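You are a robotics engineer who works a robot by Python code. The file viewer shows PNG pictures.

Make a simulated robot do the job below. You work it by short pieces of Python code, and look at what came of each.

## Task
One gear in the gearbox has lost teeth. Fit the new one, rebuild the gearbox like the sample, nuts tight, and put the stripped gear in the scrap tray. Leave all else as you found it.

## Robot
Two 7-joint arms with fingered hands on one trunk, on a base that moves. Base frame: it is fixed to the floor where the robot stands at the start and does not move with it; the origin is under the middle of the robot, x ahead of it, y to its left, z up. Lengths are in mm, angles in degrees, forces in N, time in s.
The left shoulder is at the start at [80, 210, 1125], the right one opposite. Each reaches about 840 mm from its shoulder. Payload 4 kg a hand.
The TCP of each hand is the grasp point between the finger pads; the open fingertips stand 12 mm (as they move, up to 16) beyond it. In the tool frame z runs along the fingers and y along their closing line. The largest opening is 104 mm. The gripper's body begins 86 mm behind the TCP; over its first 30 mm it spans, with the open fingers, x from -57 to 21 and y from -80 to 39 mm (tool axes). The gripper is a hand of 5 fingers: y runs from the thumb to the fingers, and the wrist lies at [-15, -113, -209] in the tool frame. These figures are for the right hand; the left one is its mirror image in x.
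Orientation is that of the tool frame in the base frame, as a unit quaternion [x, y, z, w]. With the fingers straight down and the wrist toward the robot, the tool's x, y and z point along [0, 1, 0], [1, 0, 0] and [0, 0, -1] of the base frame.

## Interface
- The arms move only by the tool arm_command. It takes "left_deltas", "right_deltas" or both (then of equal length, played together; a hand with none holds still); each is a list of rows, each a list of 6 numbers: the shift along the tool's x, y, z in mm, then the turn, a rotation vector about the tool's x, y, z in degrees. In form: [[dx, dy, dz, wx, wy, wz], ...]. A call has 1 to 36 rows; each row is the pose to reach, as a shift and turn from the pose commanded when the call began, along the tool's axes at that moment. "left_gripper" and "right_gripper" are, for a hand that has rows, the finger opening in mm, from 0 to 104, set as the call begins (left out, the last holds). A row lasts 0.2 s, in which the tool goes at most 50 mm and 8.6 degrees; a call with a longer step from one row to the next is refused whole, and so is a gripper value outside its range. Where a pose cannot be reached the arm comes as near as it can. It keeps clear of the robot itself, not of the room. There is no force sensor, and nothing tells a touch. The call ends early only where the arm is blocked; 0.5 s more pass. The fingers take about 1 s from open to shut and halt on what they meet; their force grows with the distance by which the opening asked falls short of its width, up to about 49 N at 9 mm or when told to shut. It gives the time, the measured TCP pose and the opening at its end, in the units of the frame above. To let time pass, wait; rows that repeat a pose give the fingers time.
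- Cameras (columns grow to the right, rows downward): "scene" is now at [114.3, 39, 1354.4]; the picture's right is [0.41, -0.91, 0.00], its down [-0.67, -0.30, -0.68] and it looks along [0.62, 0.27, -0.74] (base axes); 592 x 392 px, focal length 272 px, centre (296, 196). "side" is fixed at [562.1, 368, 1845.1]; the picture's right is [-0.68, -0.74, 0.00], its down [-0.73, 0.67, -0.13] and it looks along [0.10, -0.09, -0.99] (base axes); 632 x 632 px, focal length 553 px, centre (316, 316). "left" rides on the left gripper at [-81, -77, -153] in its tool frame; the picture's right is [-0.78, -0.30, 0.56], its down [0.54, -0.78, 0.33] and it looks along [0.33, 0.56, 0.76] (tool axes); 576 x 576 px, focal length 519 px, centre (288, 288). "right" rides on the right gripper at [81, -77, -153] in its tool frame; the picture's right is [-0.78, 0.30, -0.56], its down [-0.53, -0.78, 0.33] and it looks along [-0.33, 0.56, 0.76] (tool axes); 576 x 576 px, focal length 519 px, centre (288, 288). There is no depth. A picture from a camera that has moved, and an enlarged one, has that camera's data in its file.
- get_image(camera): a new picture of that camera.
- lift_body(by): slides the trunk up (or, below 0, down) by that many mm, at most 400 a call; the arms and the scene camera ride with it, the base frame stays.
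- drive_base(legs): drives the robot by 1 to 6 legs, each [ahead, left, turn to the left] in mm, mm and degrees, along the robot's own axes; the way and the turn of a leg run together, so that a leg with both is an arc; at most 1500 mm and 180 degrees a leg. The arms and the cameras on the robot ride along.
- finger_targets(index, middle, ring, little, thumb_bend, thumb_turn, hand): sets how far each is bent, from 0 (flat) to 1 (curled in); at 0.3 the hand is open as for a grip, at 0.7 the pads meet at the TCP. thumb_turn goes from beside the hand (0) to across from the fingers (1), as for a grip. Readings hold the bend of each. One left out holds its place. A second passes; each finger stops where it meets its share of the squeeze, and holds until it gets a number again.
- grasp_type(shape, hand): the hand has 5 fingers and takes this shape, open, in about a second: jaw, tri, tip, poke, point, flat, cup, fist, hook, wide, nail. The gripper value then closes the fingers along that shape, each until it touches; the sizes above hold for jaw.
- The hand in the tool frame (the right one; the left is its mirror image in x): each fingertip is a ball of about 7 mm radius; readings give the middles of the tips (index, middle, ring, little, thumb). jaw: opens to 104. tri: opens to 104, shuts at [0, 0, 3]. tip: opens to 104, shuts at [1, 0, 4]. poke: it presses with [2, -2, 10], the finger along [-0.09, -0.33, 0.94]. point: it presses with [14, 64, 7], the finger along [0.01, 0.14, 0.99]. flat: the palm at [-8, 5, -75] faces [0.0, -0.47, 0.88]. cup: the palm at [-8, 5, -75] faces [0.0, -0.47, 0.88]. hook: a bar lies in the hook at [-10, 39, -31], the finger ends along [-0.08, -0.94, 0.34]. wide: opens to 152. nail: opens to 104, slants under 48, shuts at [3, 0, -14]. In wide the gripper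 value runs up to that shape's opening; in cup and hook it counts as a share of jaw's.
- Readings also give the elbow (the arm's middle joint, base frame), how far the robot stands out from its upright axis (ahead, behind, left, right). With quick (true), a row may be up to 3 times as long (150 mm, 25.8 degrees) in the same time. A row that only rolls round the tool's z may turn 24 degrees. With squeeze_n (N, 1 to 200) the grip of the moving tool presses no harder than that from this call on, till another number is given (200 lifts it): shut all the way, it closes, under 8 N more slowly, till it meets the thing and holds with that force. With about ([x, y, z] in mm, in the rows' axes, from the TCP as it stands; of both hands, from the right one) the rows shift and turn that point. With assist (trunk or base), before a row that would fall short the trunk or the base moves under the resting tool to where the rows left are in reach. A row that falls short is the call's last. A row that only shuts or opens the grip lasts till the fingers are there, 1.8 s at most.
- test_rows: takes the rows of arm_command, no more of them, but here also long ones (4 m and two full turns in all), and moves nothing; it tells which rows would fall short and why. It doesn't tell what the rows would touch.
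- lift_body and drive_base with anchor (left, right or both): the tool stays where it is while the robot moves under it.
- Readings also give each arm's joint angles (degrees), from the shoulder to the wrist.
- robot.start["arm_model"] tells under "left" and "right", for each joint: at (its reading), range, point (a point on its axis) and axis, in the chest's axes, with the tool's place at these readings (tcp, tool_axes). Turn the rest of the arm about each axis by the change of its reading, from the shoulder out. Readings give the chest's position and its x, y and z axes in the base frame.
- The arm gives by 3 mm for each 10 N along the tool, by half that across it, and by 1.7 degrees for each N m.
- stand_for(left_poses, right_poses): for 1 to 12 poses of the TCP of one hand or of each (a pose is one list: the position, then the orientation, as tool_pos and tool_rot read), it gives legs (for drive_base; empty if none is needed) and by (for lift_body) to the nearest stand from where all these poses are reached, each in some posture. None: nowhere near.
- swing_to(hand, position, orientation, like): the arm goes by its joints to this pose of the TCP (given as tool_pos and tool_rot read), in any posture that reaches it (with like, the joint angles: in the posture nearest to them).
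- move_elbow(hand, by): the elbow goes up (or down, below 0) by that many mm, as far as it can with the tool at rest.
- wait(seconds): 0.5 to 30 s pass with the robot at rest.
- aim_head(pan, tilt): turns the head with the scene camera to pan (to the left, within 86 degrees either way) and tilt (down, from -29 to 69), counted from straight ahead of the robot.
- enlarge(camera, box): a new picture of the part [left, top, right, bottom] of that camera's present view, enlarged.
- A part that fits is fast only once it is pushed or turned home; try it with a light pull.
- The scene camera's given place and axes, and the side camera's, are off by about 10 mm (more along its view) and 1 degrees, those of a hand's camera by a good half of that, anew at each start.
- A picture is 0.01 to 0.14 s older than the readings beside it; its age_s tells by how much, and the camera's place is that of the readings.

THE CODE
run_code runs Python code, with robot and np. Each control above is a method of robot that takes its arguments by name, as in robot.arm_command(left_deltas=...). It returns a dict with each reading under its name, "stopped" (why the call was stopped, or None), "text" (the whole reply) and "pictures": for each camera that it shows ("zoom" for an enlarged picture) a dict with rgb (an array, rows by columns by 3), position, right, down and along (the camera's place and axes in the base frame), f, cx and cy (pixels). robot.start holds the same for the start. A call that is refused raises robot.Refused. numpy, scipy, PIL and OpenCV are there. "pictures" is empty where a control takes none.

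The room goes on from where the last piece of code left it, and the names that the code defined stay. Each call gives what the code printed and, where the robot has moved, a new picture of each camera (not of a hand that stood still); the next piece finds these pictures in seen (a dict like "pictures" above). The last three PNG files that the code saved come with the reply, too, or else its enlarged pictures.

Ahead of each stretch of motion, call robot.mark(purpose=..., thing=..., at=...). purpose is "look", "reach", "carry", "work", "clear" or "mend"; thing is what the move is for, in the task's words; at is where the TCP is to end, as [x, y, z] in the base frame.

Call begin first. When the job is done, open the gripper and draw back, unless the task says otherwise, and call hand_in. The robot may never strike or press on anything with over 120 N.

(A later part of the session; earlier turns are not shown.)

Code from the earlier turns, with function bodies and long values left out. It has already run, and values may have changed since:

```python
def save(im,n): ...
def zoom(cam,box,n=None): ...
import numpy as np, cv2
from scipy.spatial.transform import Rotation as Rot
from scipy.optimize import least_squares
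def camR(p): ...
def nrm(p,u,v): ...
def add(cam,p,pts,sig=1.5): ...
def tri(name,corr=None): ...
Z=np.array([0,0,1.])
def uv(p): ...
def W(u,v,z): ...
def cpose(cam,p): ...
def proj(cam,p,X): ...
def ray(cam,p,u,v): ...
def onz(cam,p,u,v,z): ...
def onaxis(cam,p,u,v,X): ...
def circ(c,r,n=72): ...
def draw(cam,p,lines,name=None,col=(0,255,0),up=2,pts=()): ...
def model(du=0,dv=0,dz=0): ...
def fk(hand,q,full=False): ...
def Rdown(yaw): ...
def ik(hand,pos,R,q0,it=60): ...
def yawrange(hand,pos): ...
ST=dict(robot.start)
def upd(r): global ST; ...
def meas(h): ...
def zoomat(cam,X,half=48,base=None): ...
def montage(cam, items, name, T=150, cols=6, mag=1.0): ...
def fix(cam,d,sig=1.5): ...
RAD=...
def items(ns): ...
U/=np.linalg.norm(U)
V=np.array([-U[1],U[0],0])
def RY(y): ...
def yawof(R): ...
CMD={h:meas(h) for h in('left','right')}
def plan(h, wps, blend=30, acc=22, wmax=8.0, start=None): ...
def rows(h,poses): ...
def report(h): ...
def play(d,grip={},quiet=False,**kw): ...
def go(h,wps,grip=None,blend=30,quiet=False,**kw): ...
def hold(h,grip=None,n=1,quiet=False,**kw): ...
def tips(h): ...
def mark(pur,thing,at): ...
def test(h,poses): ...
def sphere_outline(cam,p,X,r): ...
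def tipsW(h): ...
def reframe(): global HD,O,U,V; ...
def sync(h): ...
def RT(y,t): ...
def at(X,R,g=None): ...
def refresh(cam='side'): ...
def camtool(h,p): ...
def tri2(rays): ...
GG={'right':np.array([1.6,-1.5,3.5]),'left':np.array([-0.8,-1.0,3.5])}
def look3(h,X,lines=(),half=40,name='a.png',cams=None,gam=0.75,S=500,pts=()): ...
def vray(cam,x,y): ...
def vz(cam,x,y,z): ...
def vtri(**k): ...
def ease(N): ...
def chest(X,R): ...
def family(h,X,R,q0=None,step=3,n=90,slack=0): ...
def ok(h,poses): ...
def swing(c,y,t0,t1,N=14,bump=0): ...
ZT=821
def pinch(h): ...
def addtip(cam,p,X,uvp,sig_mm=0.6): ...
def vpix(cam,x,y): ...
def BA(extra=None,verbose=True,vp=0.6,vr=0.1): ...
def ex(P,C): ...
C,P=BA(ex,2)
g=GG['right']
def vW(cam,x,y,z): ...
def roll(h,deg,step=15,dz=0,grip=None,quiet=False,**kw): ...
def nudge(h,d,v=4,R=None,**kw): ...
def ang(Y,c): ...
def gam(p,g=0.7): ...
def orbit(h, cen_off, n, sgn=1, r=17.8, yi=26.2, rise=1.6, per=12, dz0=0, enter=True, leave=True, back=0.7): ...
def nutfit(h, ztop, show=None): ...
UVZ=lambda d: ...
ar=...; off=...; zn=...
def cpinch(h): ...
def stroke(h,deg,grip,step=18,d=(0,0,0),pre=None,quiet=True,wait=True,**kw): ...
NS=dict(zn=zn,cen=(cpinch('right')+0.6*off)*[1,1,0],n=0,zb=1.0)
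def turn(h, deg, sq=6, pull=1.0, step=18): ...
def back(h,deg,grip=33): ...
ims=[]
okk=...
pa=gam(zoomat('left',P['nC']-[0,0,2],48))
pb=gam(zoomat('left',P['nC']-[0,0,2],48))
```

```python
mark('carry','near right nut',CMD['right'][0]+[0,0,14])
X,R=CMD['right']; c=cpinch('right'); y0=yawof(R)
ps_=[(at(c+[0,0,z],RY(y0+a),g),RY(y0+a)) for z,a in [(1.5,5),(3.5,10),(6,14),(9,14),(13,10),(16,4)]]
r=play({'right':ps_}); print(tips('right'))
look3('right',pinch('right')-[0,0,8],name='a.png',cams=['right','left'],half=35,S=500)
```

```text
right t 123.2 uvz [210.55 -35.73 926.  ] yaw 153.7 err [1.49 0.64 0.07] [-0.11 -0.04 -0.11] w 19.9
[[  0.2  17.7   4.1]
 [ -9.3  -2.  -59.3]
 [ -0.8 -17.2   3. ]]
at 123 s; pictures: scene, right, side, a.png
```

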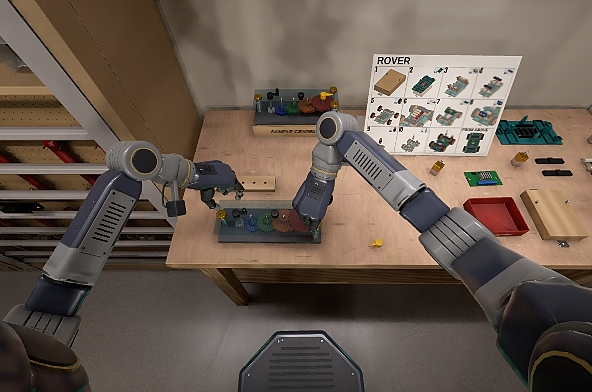

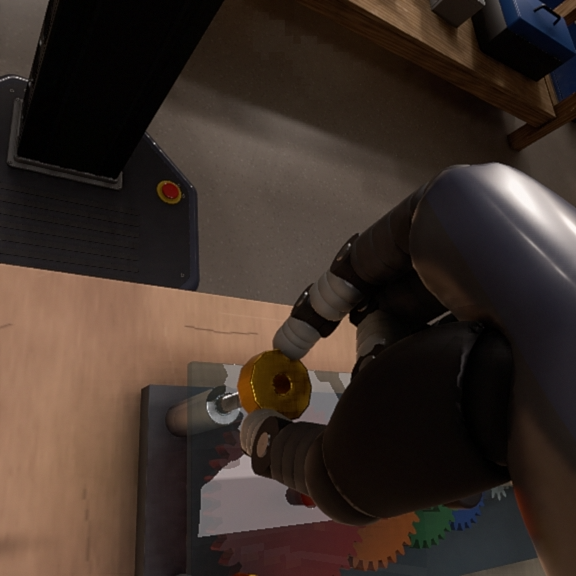

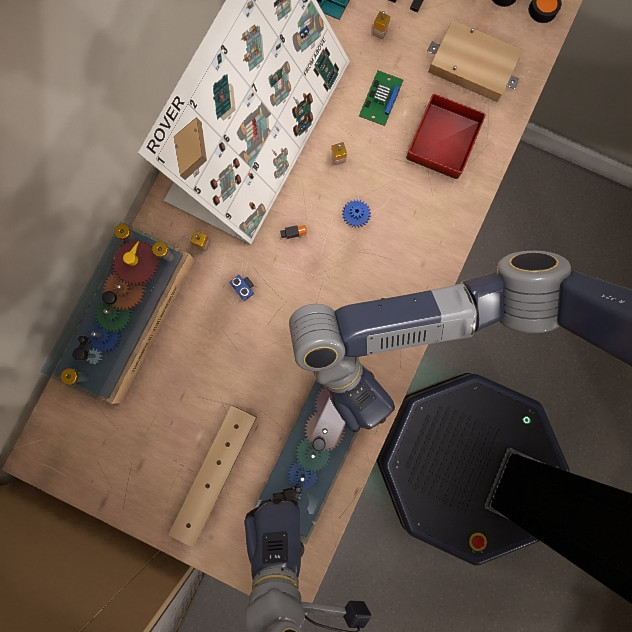

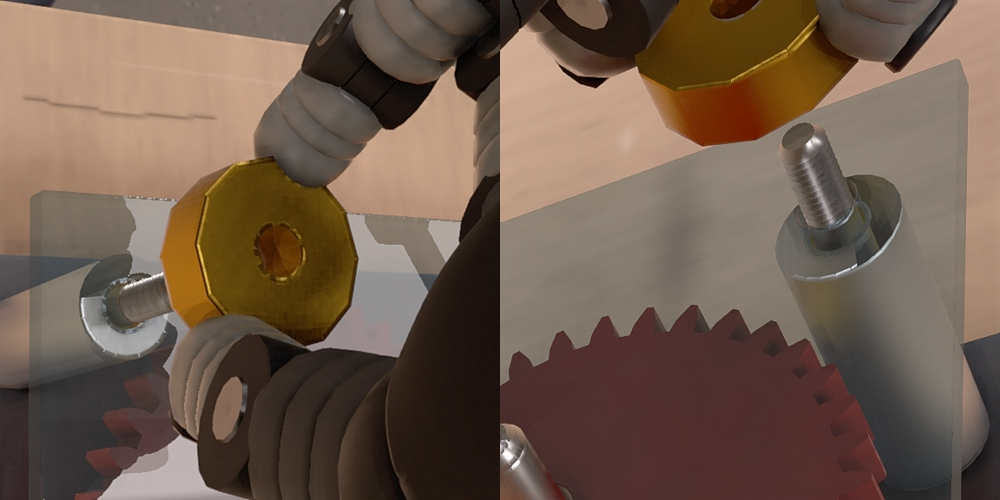

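```python
def toolpt(h,x,y,xt=None,zt=None,yt=None):
    o,d=vray(h,x,y); X,R=meas(h); o=R.T@(o-X); d=R.T@d
    t=(xt-o[0])/d[0] if xt is not None else ((zt-o[2])/d[2] if zt is not None else (yt-o[1])/d[1]); return o+t*d
q=toolpt('right',277,251,xt=0.4); print('nut top in tool',q)
zb=q[2]+13-g[2]; print(zb)
PARK={}
tp=W(275,-62,ZT+zb); PARK['C']=tp
mark('carry','near right nut',at(tp,RY(90),g))
c=cpinch('right')
r=go('right',[(at(c+[0,0,6]+25*U,RY(140),g),RY(140),25),(at(tp+[0,0,75],RY(105),g),RY(105),35),(at(tp+[0,0,12],RY(90),g),RY(90),30),(at(tp+[0,0,3],RY(90),g),RY(90),8)],blend=20)
look3('right',tp,name='a.png',cams=['right','scene'],half=35,S=450,lines=[circ(tp*[1,1,0]+[0,0,ZT+13],12.3)])
print(uv(pinch('right')))
```

```text
nut top in tool [ 0.4  -2.11  4.05]
13.551458977352269
right t 125.6 uvz [276.56 -60.53 838.6 ] yaw 90.1 err [ 2.26  0.87 -2.45] [ 0.09 -0.13  0.14] w 20.6
[277.27 -61.13 835.1 ]
at 126 s; pictures: scene, right, side, a.png
```

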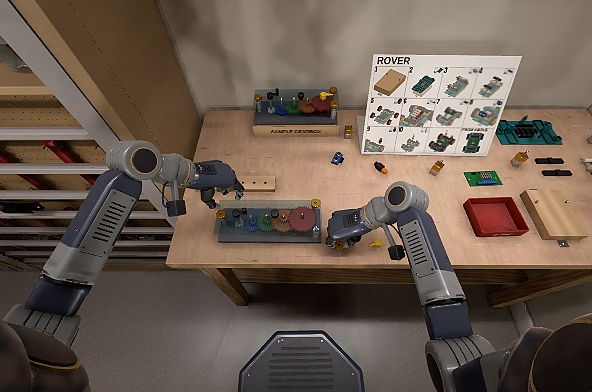

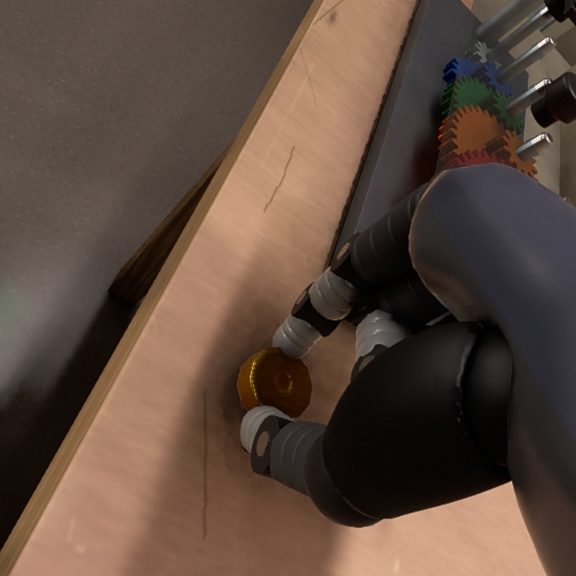

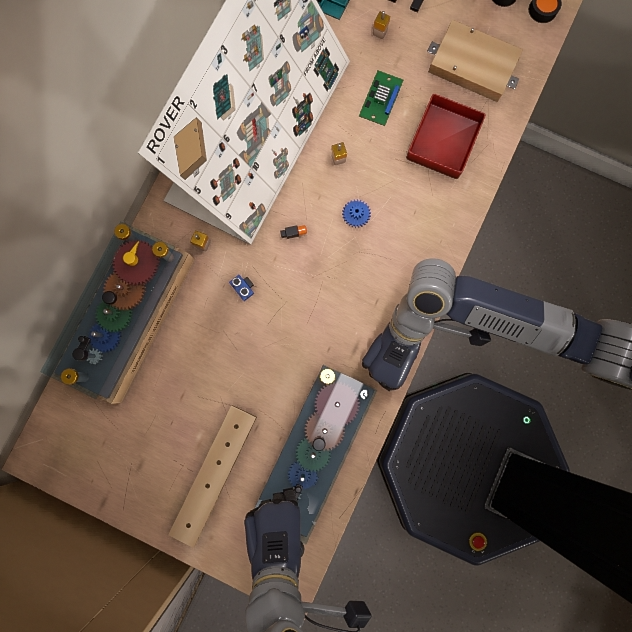

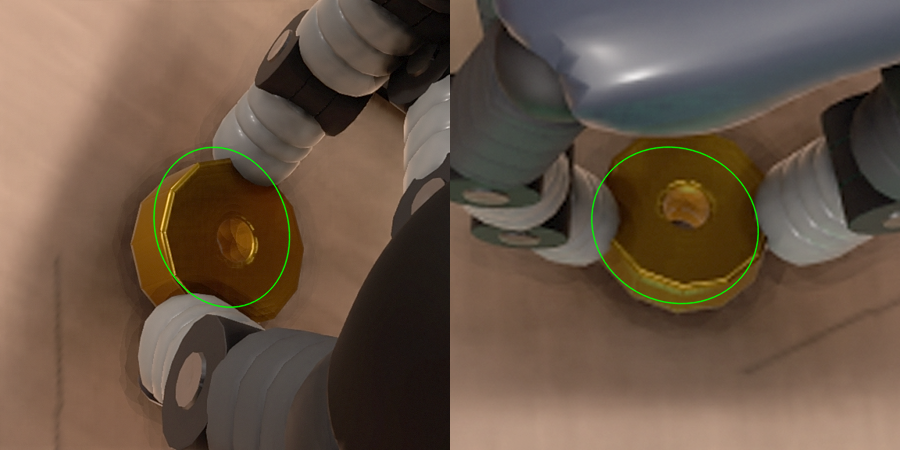

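```python
Y=vtri(right=(238,241),scene=(686,204))
dz=float(np.clip(Y[2]-(ZT+13),0,3))+1.0
r=nudge('right',[0,0,-dz],v=2,quiet=True)
r=hold('right',36,quiet=True)
nb=P['nB']*[1,1,0]+[0,0,897]; c=cpinch('right')
mark('reach','far right nut',at(nb,RY(-45),g))
ps_=plan('right',[(at(c+[0,0,95]+5*U,RY(75),g),RY(75),35),(at(nb+[0,0,35],RY(-35),g),RY(-35),35),(at(nb+[0,0,1],RY(-45),g),RY(-45),12)],blend=20); t=ok('right',ps_); print(len(ps_),t)
if 'every' in t:
    r=play({'right':ps_}); off,ar=nutfit('right',900); print(UVZ(off),ar,ST['right_joint angles'])
look3('right',nb,name='a.png',cams=['right','left'],half=35,S=450)
look3('right',tp,name='b.png',cams=['scene','side'],half=25,S=250)
```

```text
tri [276.66 -59.41 835.32] [0.13, 0.13]
21 every row is in reach
right t 132.2 uvz [216.64  36.52 899.5 ] yaw -45.2 err [ 3.43  0.4  -2.  ] [-0.04 -0.36 -0.16] w 35.6
[-6.14  0.98  0.  ] 1.0598223687022459 [-7.0, 29.4, -44.4, 75.3, -17.4, -99.2, 90.5]
at 132 s; pictures: scene, right, side, a.png, b.png
```

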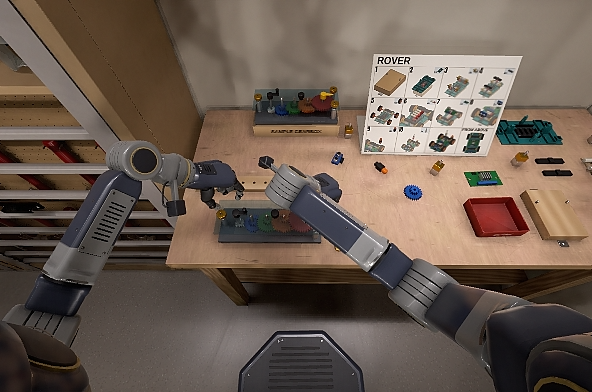

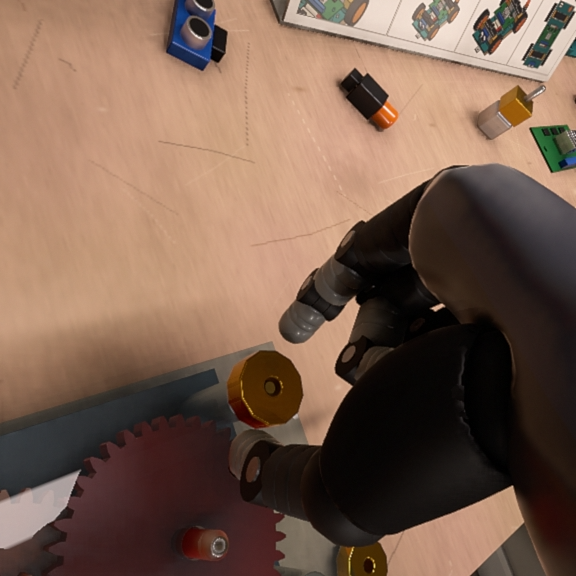

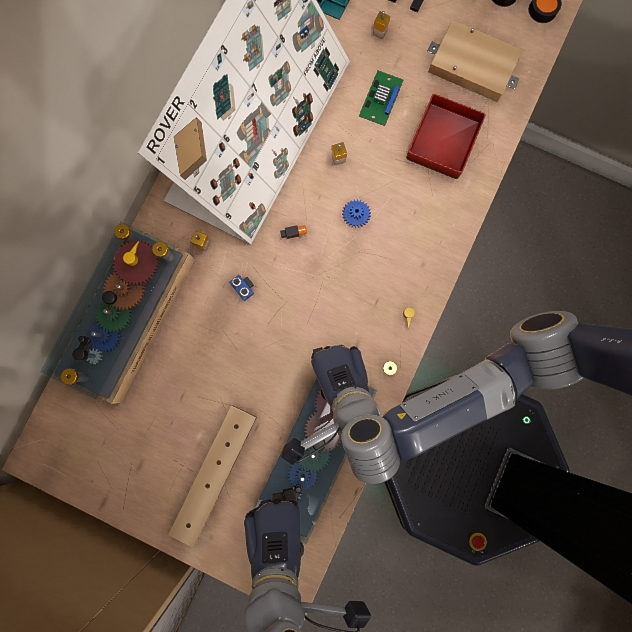

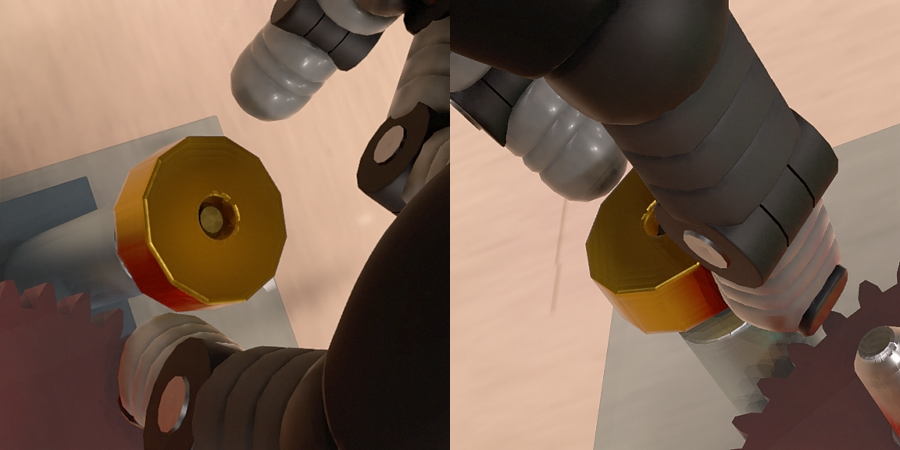

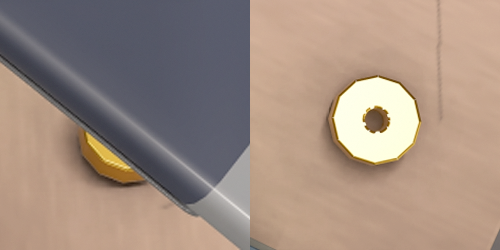

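```python
print(vz('side',376,119,834)); PARK['C']=vW('side',376,119,834)
P['cvNL']=W(-56,-52,887.3);P['cvFL']=W(-56,52,887.3);P['cvNR']=W(228,-52,887.3);P['stC']=W(212,-36,898);RAD['stC']=1.7
montage('side',items(['sB','sG','cvFL','cvNL','cvNR','h3']),'a.png',T=200,cols=6,mag=2)
montage('left',items(['nA','stC','sR','sB','knob','S_nC']),'b.png',T=200,cols=6)
```

```text
[276.67 -61.23 834.  ]
at 132 s; pictures: a.png, b.png
```

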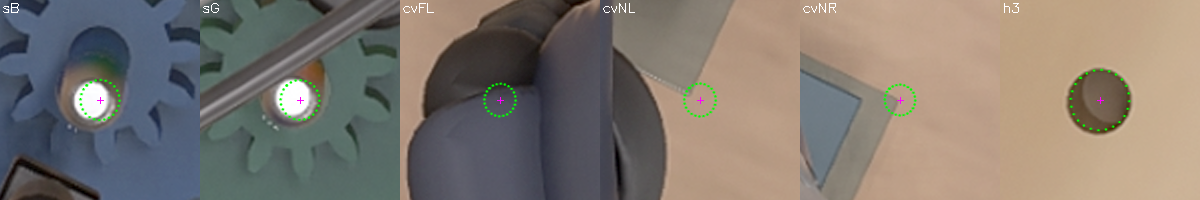

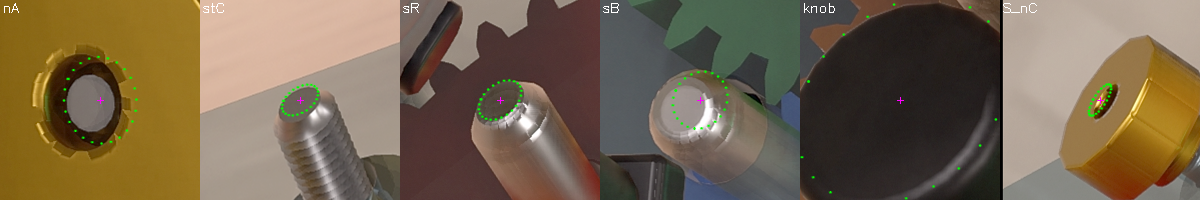

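```python
for n in ['nA','crank','knob','sB','sG','sO','sR','ptr','handle']: P[n]=P[n]+1.4*V*(1-(uv(P[n])[0]+40)/252)
reframe()
look3('right',nb,name='a.png',cams=['right','left'],half=35,S=450)
X,R=meas('right'); Yi=vtri(right=(272,83),left=(578,152)); Yn=vtri(right=(219,216),left=(661,217)); print('nut-index in tool',R.T@(Yn-Yi),tips('right')[0])
def rebias(h,k=0.7):
    X,R=meas(h); CMD[h]=(CMD[h][0]+k*(X-CMD[h][0]),CMD[h][1])
rebias('right',0.8)
off,ar=nutfit('right',899.3); print(UVZ(off),ar)
r=nudge('right',off+[0,0,0.5],v=3)
off,ar=nutfit('right',899.6); print(UVZ(off),ar)
NS=dict(zn=899.8,cen=(cpinch('right')+0.5*off)*[1,1,0],n=0,zb=1.0)
mark('work','unscrew the far right nut',CMD['right'][0])
pa=gam(zoomat('left',P['nB']-[0,0,6],48))
okk=turn('right',40,sq=10,pull=0,step=10)
pb=gam(zoomat('left',P['nB']-[0,0,6],48)); save(np.hstack([pa,pb]),'b.png')
look3('right',nb,name='a.png',cams=['right'],half=35,S=450,pts=[pinch('right')*[1,1,0]+[0,0,900]])
```

```text
tri [231.37  54.44 897.13] [0.84, 0.84]
tri [211.48  37.26 898.71] [0.79, 0.79]
nut-index in tool [  1.98 -26.2   -1.69] [-0.5 24.9  3.7]
[-5.67  0.93  0.  ] 1.069050718990142
right t 133.1 uvz [208.96  36.35 899.7 ] yaw -44.7 err [-1.13 -1.04 -0.7 ] [-0.15 -0.38 -0.06] w 35.6
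[ 3.8 -1.5  0. ] 1.1089384965720672
1 off [ 3.66 -1.5 ] ar 1.106 w 20.6 x -0.1 2.7 y 15.5 -17.2 err [-0.75 -0.45  1.56] z -1.4
at 135 s; pictures: scene, right, side, b.png, a.png
```

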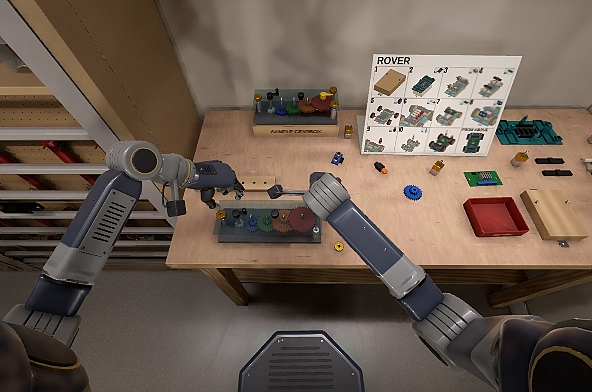

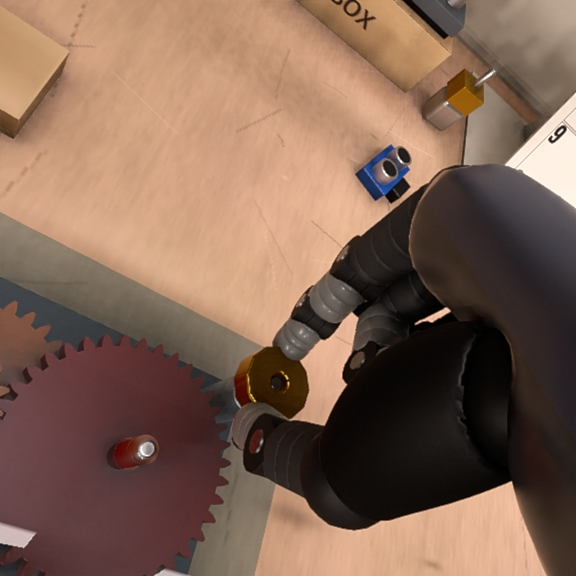

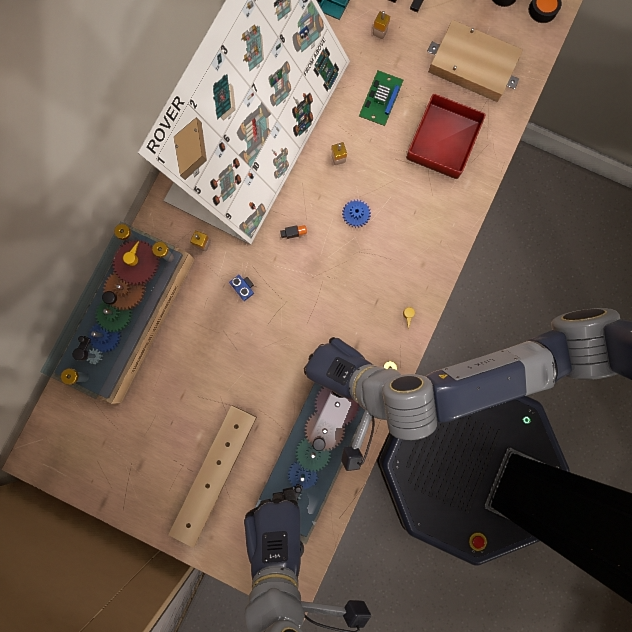

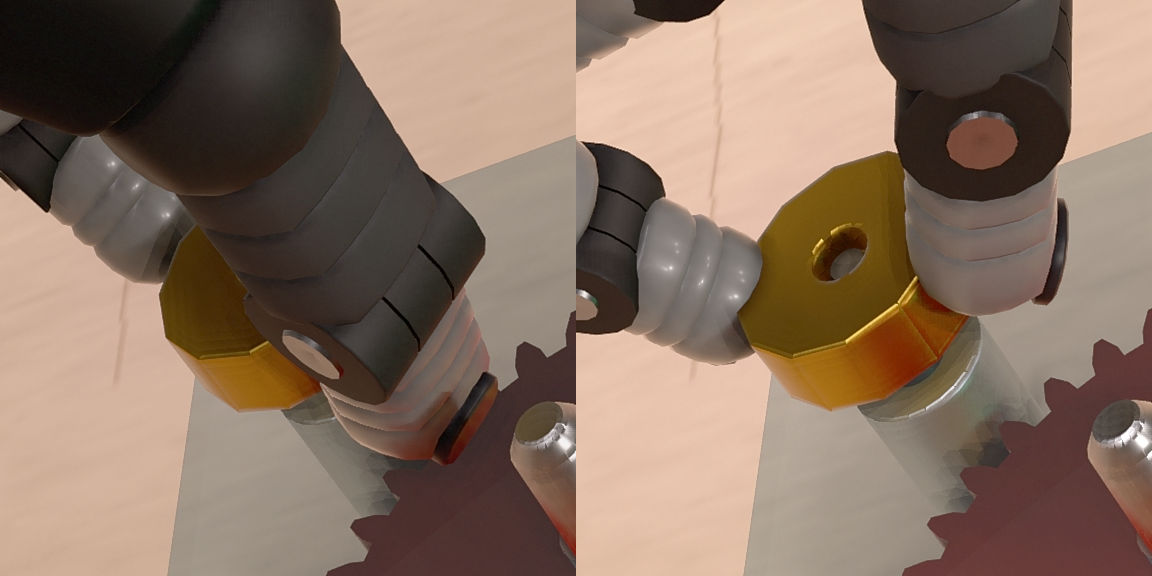

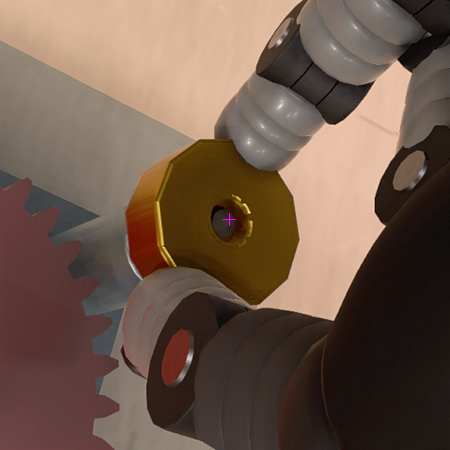

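```python
def handpic(h,half=60):
    return gam(zoom(h,[int(a) for a in ((288-half-8 if h=='right' else 288-half+8),385-half,(288+half-8 if h=='right' else 288+half+8),385+half)]))
pa=handpic('right')
okk=stroke('right',60,None,step=14,wait=False,quiet=False); print(tips('right'))
pb=handpic('right'); save(np.hstack([pa,pb]),'a.png')
```

```text
right t 136.5 uvz [209.83  36.66 901.9 ] yaw 55.5 err [-1.62 -0.54  1.46] [ 0.51 -0.27  0.14] w 19.7
[[  0.3  14.6   3. ]
 [ -7.4  -3.1 -59.3]
 [ -0.5 -17.1   3.3]]
at 136 s; pictures: scene, right, side, a.png
```

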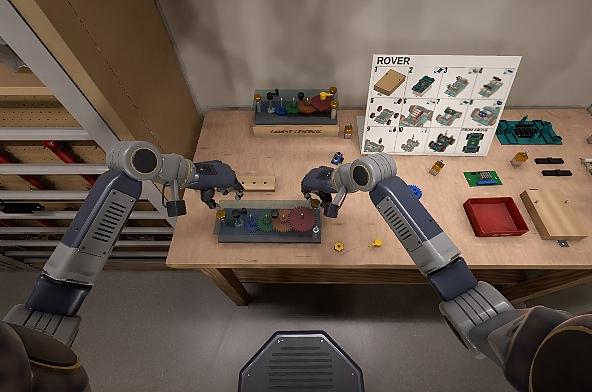

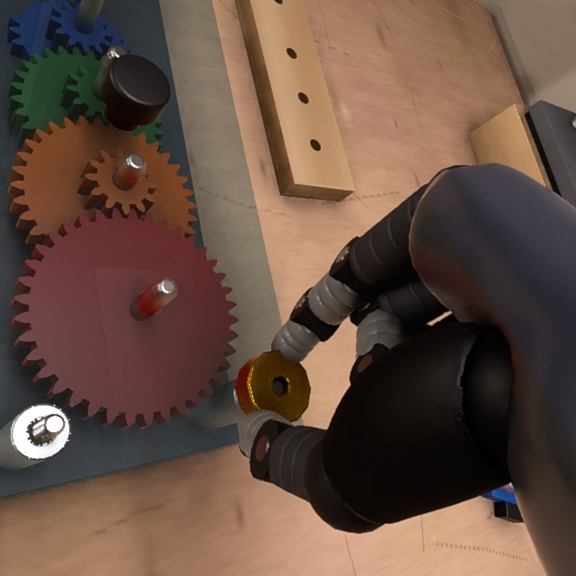

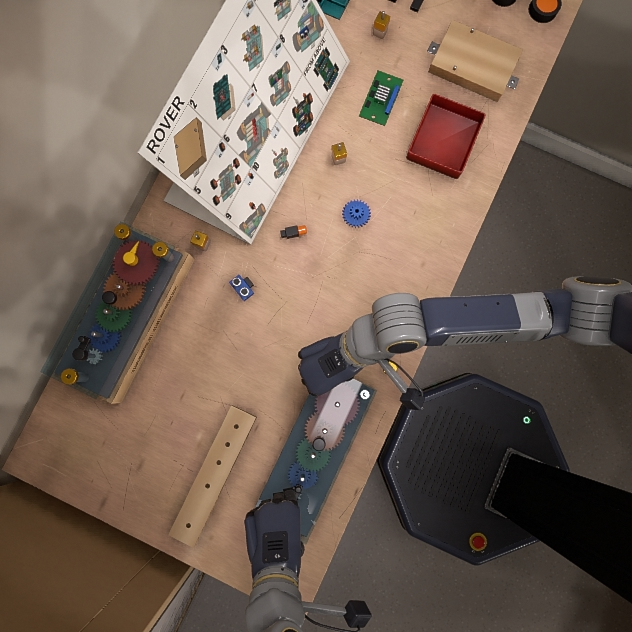

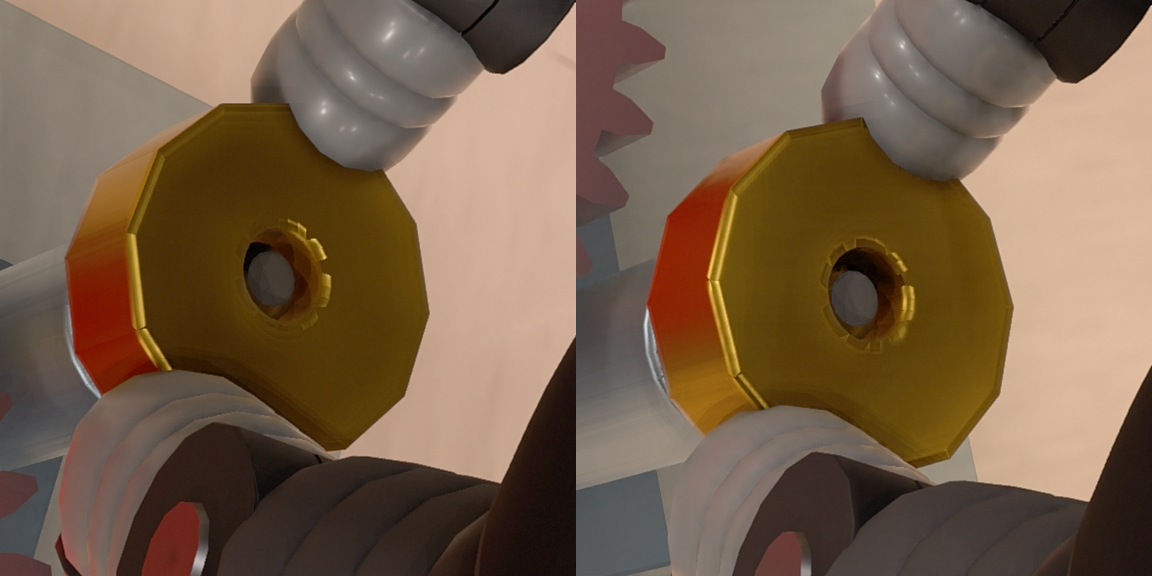

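```python
def turn(h,deg,sq=6,pull=1.0,step=18):
    off,ar=nutfit(h,NS['zn']); c=cpinch(h); NS['cen']=NS['cen']+0.35*((c+off)*[1,1,0]-NS['cen'])
    if np.linalg.norm(off)>6 or not 0.95<ar<1.2: print('bad fit',UVZ(off),ar); return False
    zt=NS['zn']-4+NS['zb']; rise=deg/360*1.0
    pre=off*0.65+Z*(zt-c[2]); d=(NS['cen']-c)*[1,1,0]+Z*(zt-c[2]+rise+pull)
    okk=stroke(h,deg,0,step=step,d=d,pre=pre,squeeze_n=sq); NS['zn']+=rise; NS['n']+=1
    t=tips(h); print(NS['n'],'off',UVZ(off)[:2],'ar %.3f'%ar,'w',ST[h+'_gripper_width'],'x',t[0,0],t[2,0],'y',t[0,1],t[2,1],'err',UVZ(meas(h)[0]-CMD[h][0]),'z %.1f'%(pinch(h)[2]-NS['zn']))
    return okk and ST[h+'_gripper_width']>15 and abs(t[2,0])<3.5
NS['zb']=0.0; NS['zn']=900.4
okk=stroke('right',95,None,step=18,wait=False,quiet=False)
def lp(): return gam(zoomat('left',P['nB']-[0,0,6],48))[130:480,120:420]
ims=[lp()]
for i in range(4):
    if not okk or not back('right',-195): break
    okk=turn('right',195,pull=0.5 if i<2 else 2.0); ims.append(lp())
save(np.hstack(ims),'a.png')
```

```text
right t 138.3 uvz [210.18  36.19 902.1 ] yaw 150.2 err [-0.63  0.2   1.66] [ 0.18  0.18 -0.09] w 19.9
2 off [ 3.08 -1.15] ar 1.100 w 23.1 x -0.1 -0.5 y 14.9 -19.6 err [-2.08  0.21  1.56] z -1.9
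3 off [0.68 2.19] ar 1.094 w 20.6 x 0.1 0.5 y 16.4 -19.4 err [-4.11  0.9   0.02] z -3.5
4 off [1.14 0.44] ar 1.084 w 22.2 x 0.2 -0.3 y 17.3 -19.3 err [-2.55  0.83 -0.02] z -2.0
5 off [ 0.25 -0.49] ar 1.098 w 18.3 x -0.8 -0.2 y 15.8 -17.9 err [-1.95  0.84  1.53] z -0.5
at 166 s; pictures: scene, right, side, a.png
```

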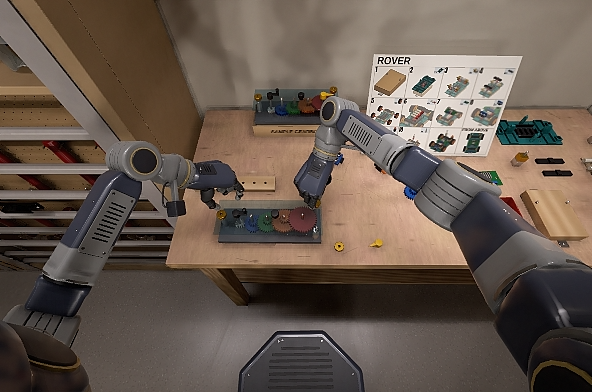

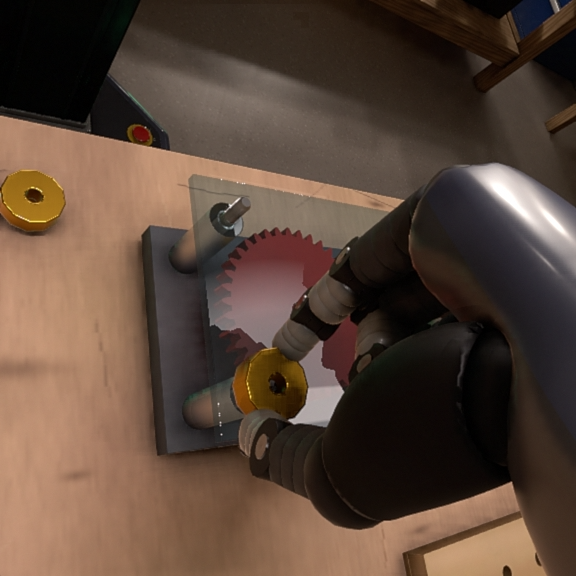

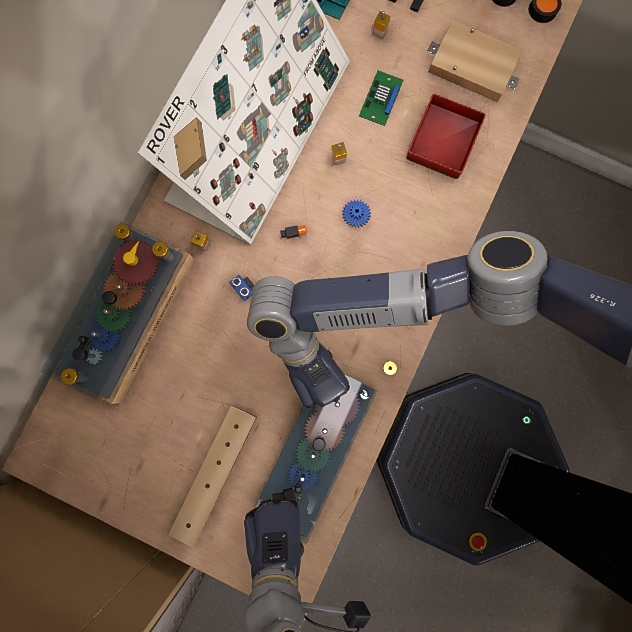

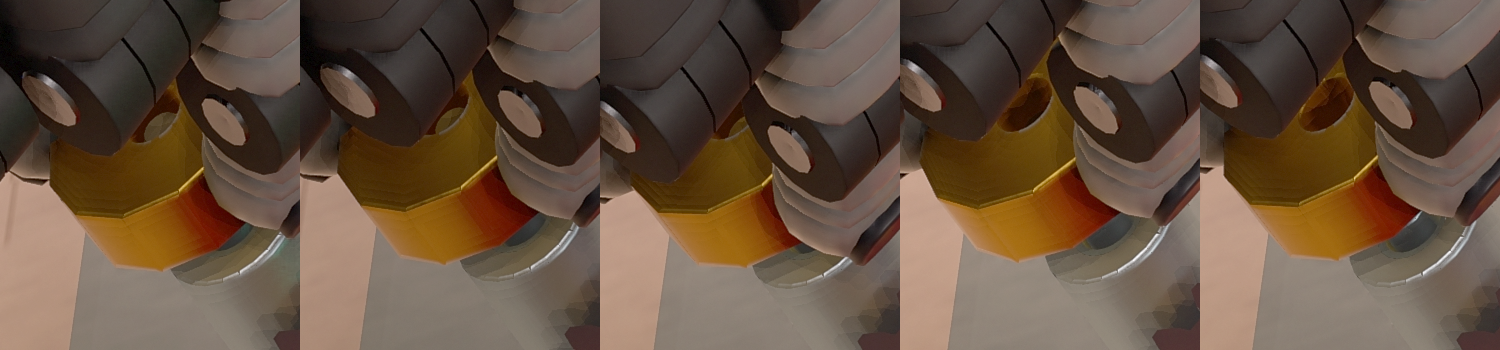

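```python
NS['zn']=902.2; NS['zb']=-0.5
ims=[lp()]
for i in range(2):
    if not okk or not back('right',-195): break
    okk=turn('right',195,pull=2.5); ims.append(lp()); NS['zn']-=0.1
save(np.hstack(ims),'a.png')
```

```text
6 off [-0.1   0.79] ar 1.086 w 21.4 x 0.1 0.3 y 16.8 -18.2 err [-1.24  0.63 -0.54] z -2.5
7 off [ 2.37 -0.06] ar 1.105 w 20.7 x 0.5 -0.5 y 16.3 -18.5 err [-2.8  -1.21  0.02] z -2.0
at 180 s; pictures: scene, side, a.png
```

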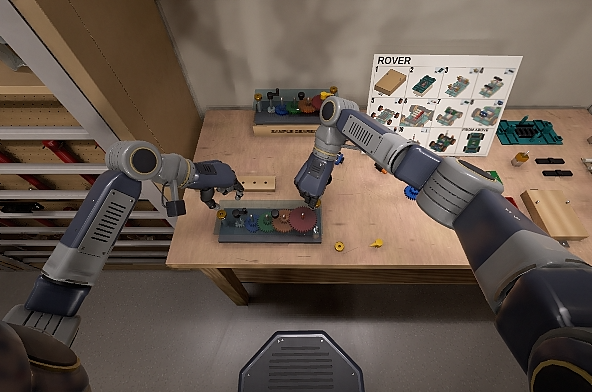

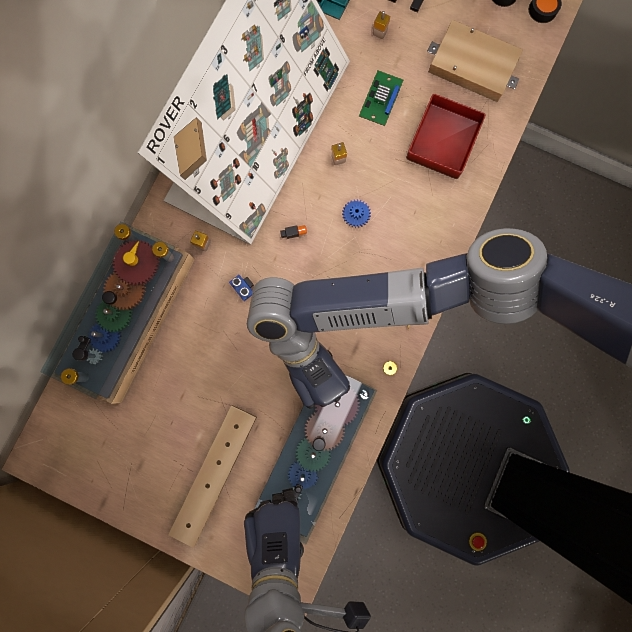

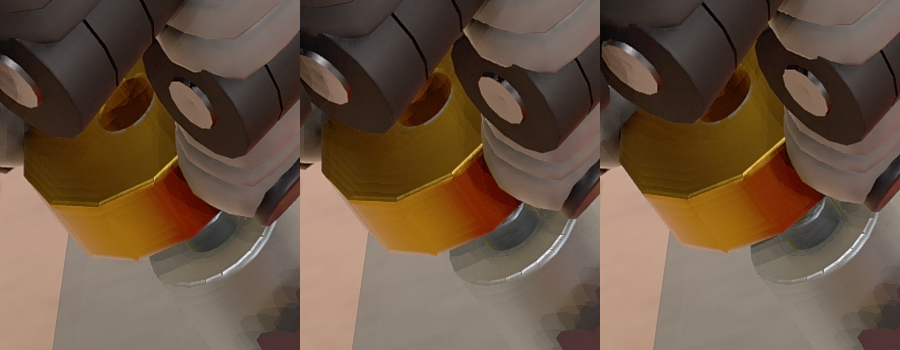

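```python
ims=[lp()]
if back('right',-195):
    okk=turn('right',195,pull=3.5); ims.append(lp())
save(np.hstack(ims),'a.png')
```

```text
8 off [-0.48 -2.61] ar 1.106 w 18.7 x -0.4 -1.9 y 17.1 -17.4 err [-2.43  0.48 -1.22] z -2.2
at 187 s; pictures: scene, side, a.png
```

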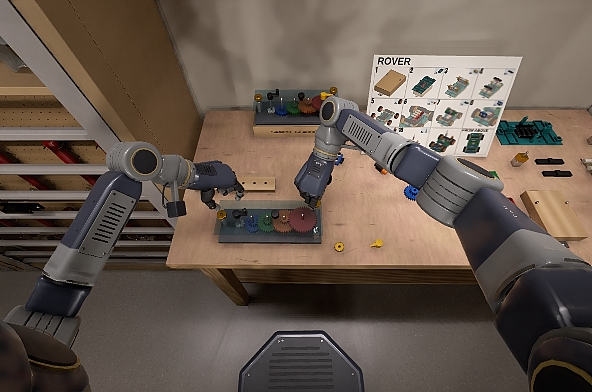

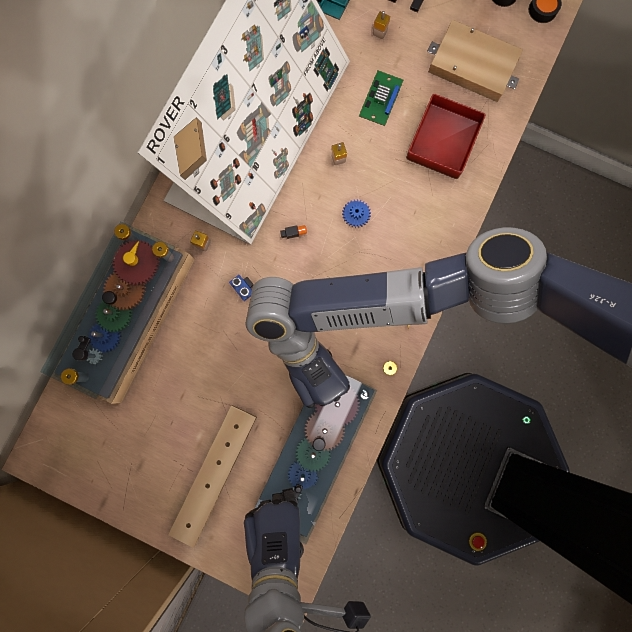

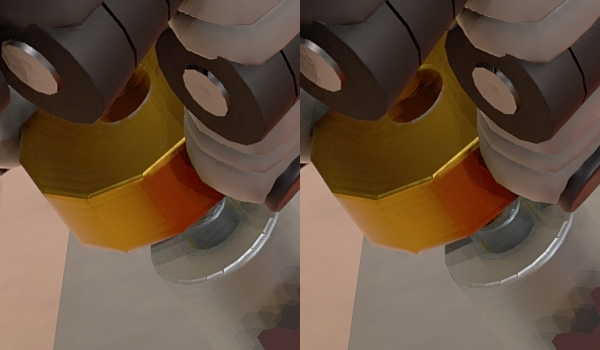

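```python
NS['zn']=903.2
ims=[lp()]
for i in range(2):
    if not back('right',-195): break
    okk=turn('right',195,pull=1.0 if i==0 else 3.5); ims.append(lp()); NS['zn']-=0.1
    if not okk: break
save(np.hstack(ims),'a.png')
```

```text
9 off [-0.64  0.66] ar 1.106 w 18.8 x 0.4 -1.5 y 17.0 -17.7 err [-2.74 -0.29  1.06] z -2.4
10 off [ 0.04 -1.09] ar 1.083 w 21.3 x 0.0 -0.2 y 18.2 -18.2 err [-0.98  0.25  0.22] z -0.8
at 202 s; pictures: scene, side, a.png
```

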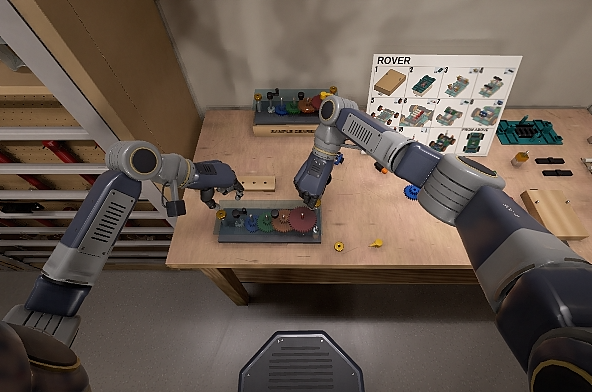

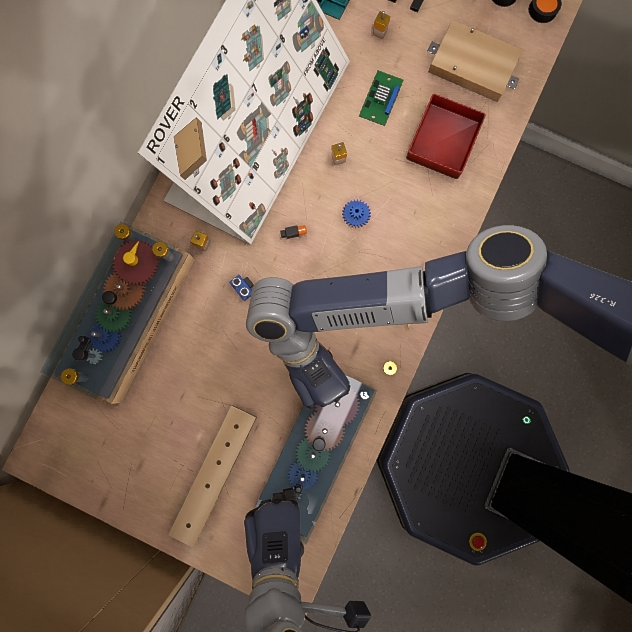

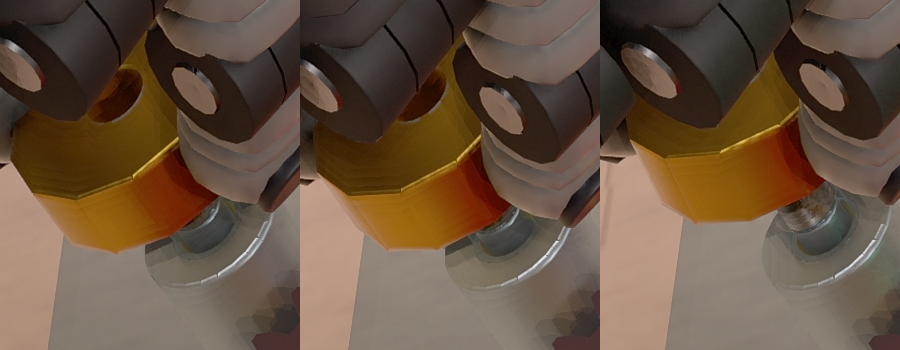

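```python
X,R=CMD['right']; c=cpinch('right'); y0=yawof(R)
tp=W(298,0,ZT+12)
mark('carry','far right nut',at(tp,RY(65),g))
ps_=[(at(c+[0,0,z],RY(y0+a),g),RY(y0+a)) for z,a in [(2,4),(5,7),(9,7)]]
ps_+=plan('right',[(at(c+[0,0,22],RY(y0),g),RY(y0),12),(at(tp+[0,0,80]-10*U,RY(95),g),RY(95),35),(at(tp+[0,0,14],RY(65),g),RY(65),30),(at(tp+[0,0,4],RY(65),g),RY(65),8)],blend=[8,25,8],start=ps_[-1])
r=play({'right':ps_}); print(tips('right'))
look3('right',tp,name='a.png',cams=['right','scene'],half=35,S=450)
```

```text
right t 205.9 uvz [297.8    1.87 841.5 ] yaw 65.0 err [0.18 1.03 1.  ] [ 0.06 -0.15 -0.  ] w 21.4
[[  0.   18.2   4.7]
 [ -7.6  -3.  -52.4]
 [  1.2 -18.1   3. ]]
at 206 s; pictures: scene, right, side, a.png
```

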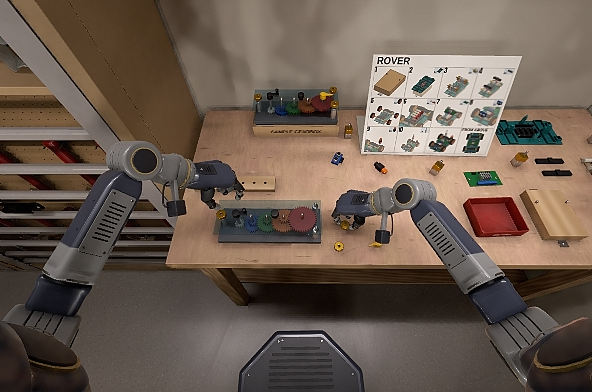

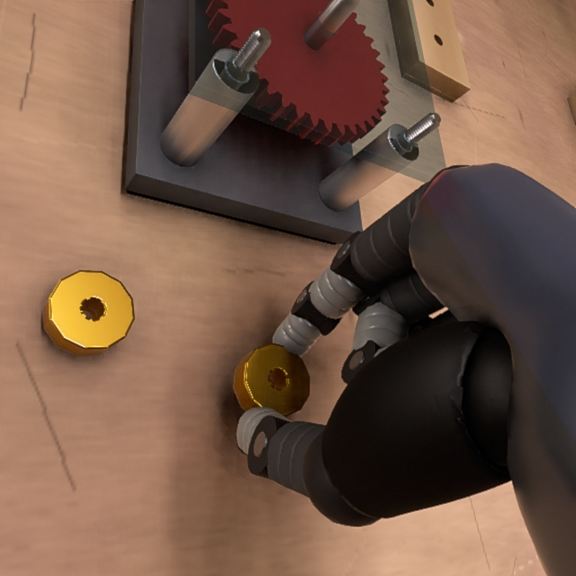

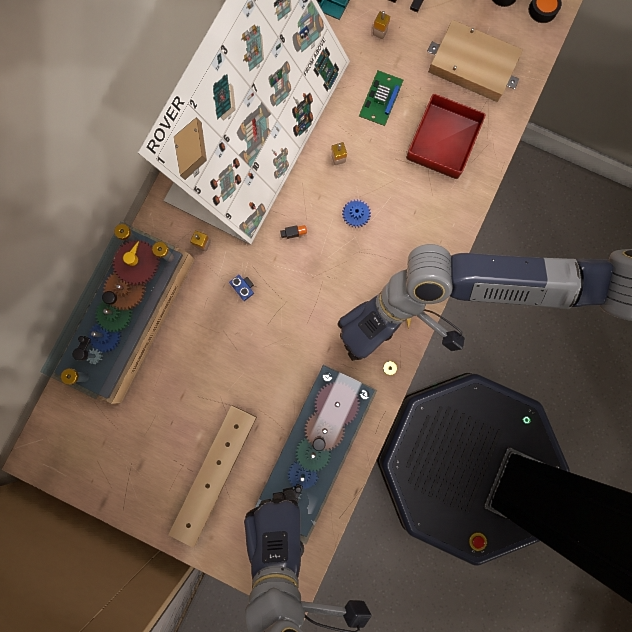

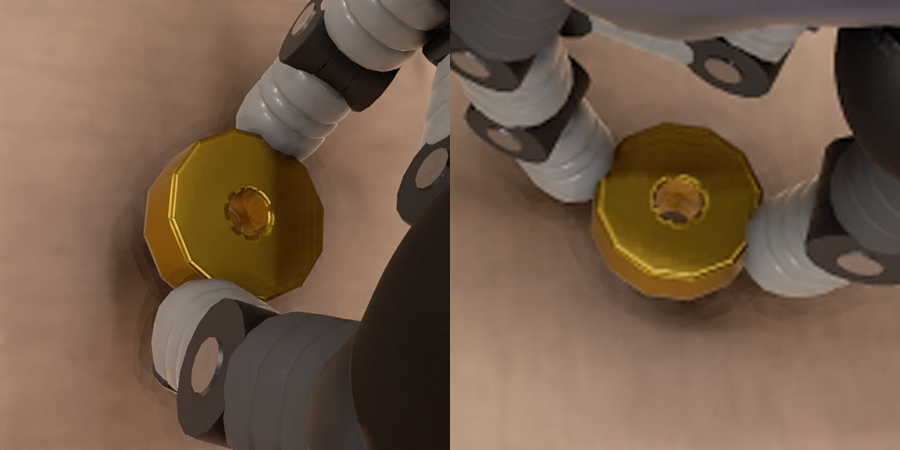

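```python
Y=vtri(right=(249,212),scene=(679,201))
dz=float(np.clip(Y[2]-(ZT+13),0,8))+0.7
r=nudge('right',[0,0,-dz],v=3,quiet=True)
r=hold('right',36,quiet=True)
c=cpinch('right')
psr=plan('right',[(at(c+[0,0,70],RY(65),g),RY(65),30),(W(255,-15,965),RY(68),35)],blend=25)
gl=GG['left']=np.array([-0.5,-0.7,3.5]); rebias('left',1.0)
na=P['nA']*[1,1,0]+[0,0,897]
psl=plan('left',[(at(na+[0,0,32],RY(-52),gl),RY(-52),25),(at(na+[0,0,1],RY(-45),gl),RY(-45),10)],blend=12)
mark('reach','left nut',psl[-1][0])
r=play({'right':psr,'left':psl},{'left':35})
off,ar=nutfit('left',900); print(UVZ(off),ar,ST['left_joint angles'])
look3('left',na,name='a.png',cams=['left','right','scene'],half=40,S=450,pts=[pinch('left')*[1,1,0]+[0,0,900]])
for y in (60,55):
    print(y,ok('left',[(at(na,RY(a),gl),RY(a)) for a in np.linspace(-30,y,6)]))
```

```text
tri [297.36  -0.27 840.66] [0.05, 0.05]
right t 210.8 uvz [255.  -14.8 966.7] yaw 67.8 err [0.  0.2 1.7] [ 0.38 -0.28 -0.25] w 35.6
left t 210.8 uvz [-41.27   2.03 899.4 ] yaw -45.0 err [-1.41  1.18 -2.1 ] [-0.16  0.2  -0.  ] w 34.2
[ 1.85 -1.79  0.  ] 1.071319781817257 [74.5, 30.4, -81.8, 91.4, 53.6, -66.2, -41.1]
60 every row is in reach
55 every row is in reach
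at 211 s; pictures: scene, right, left, side, a.png
```

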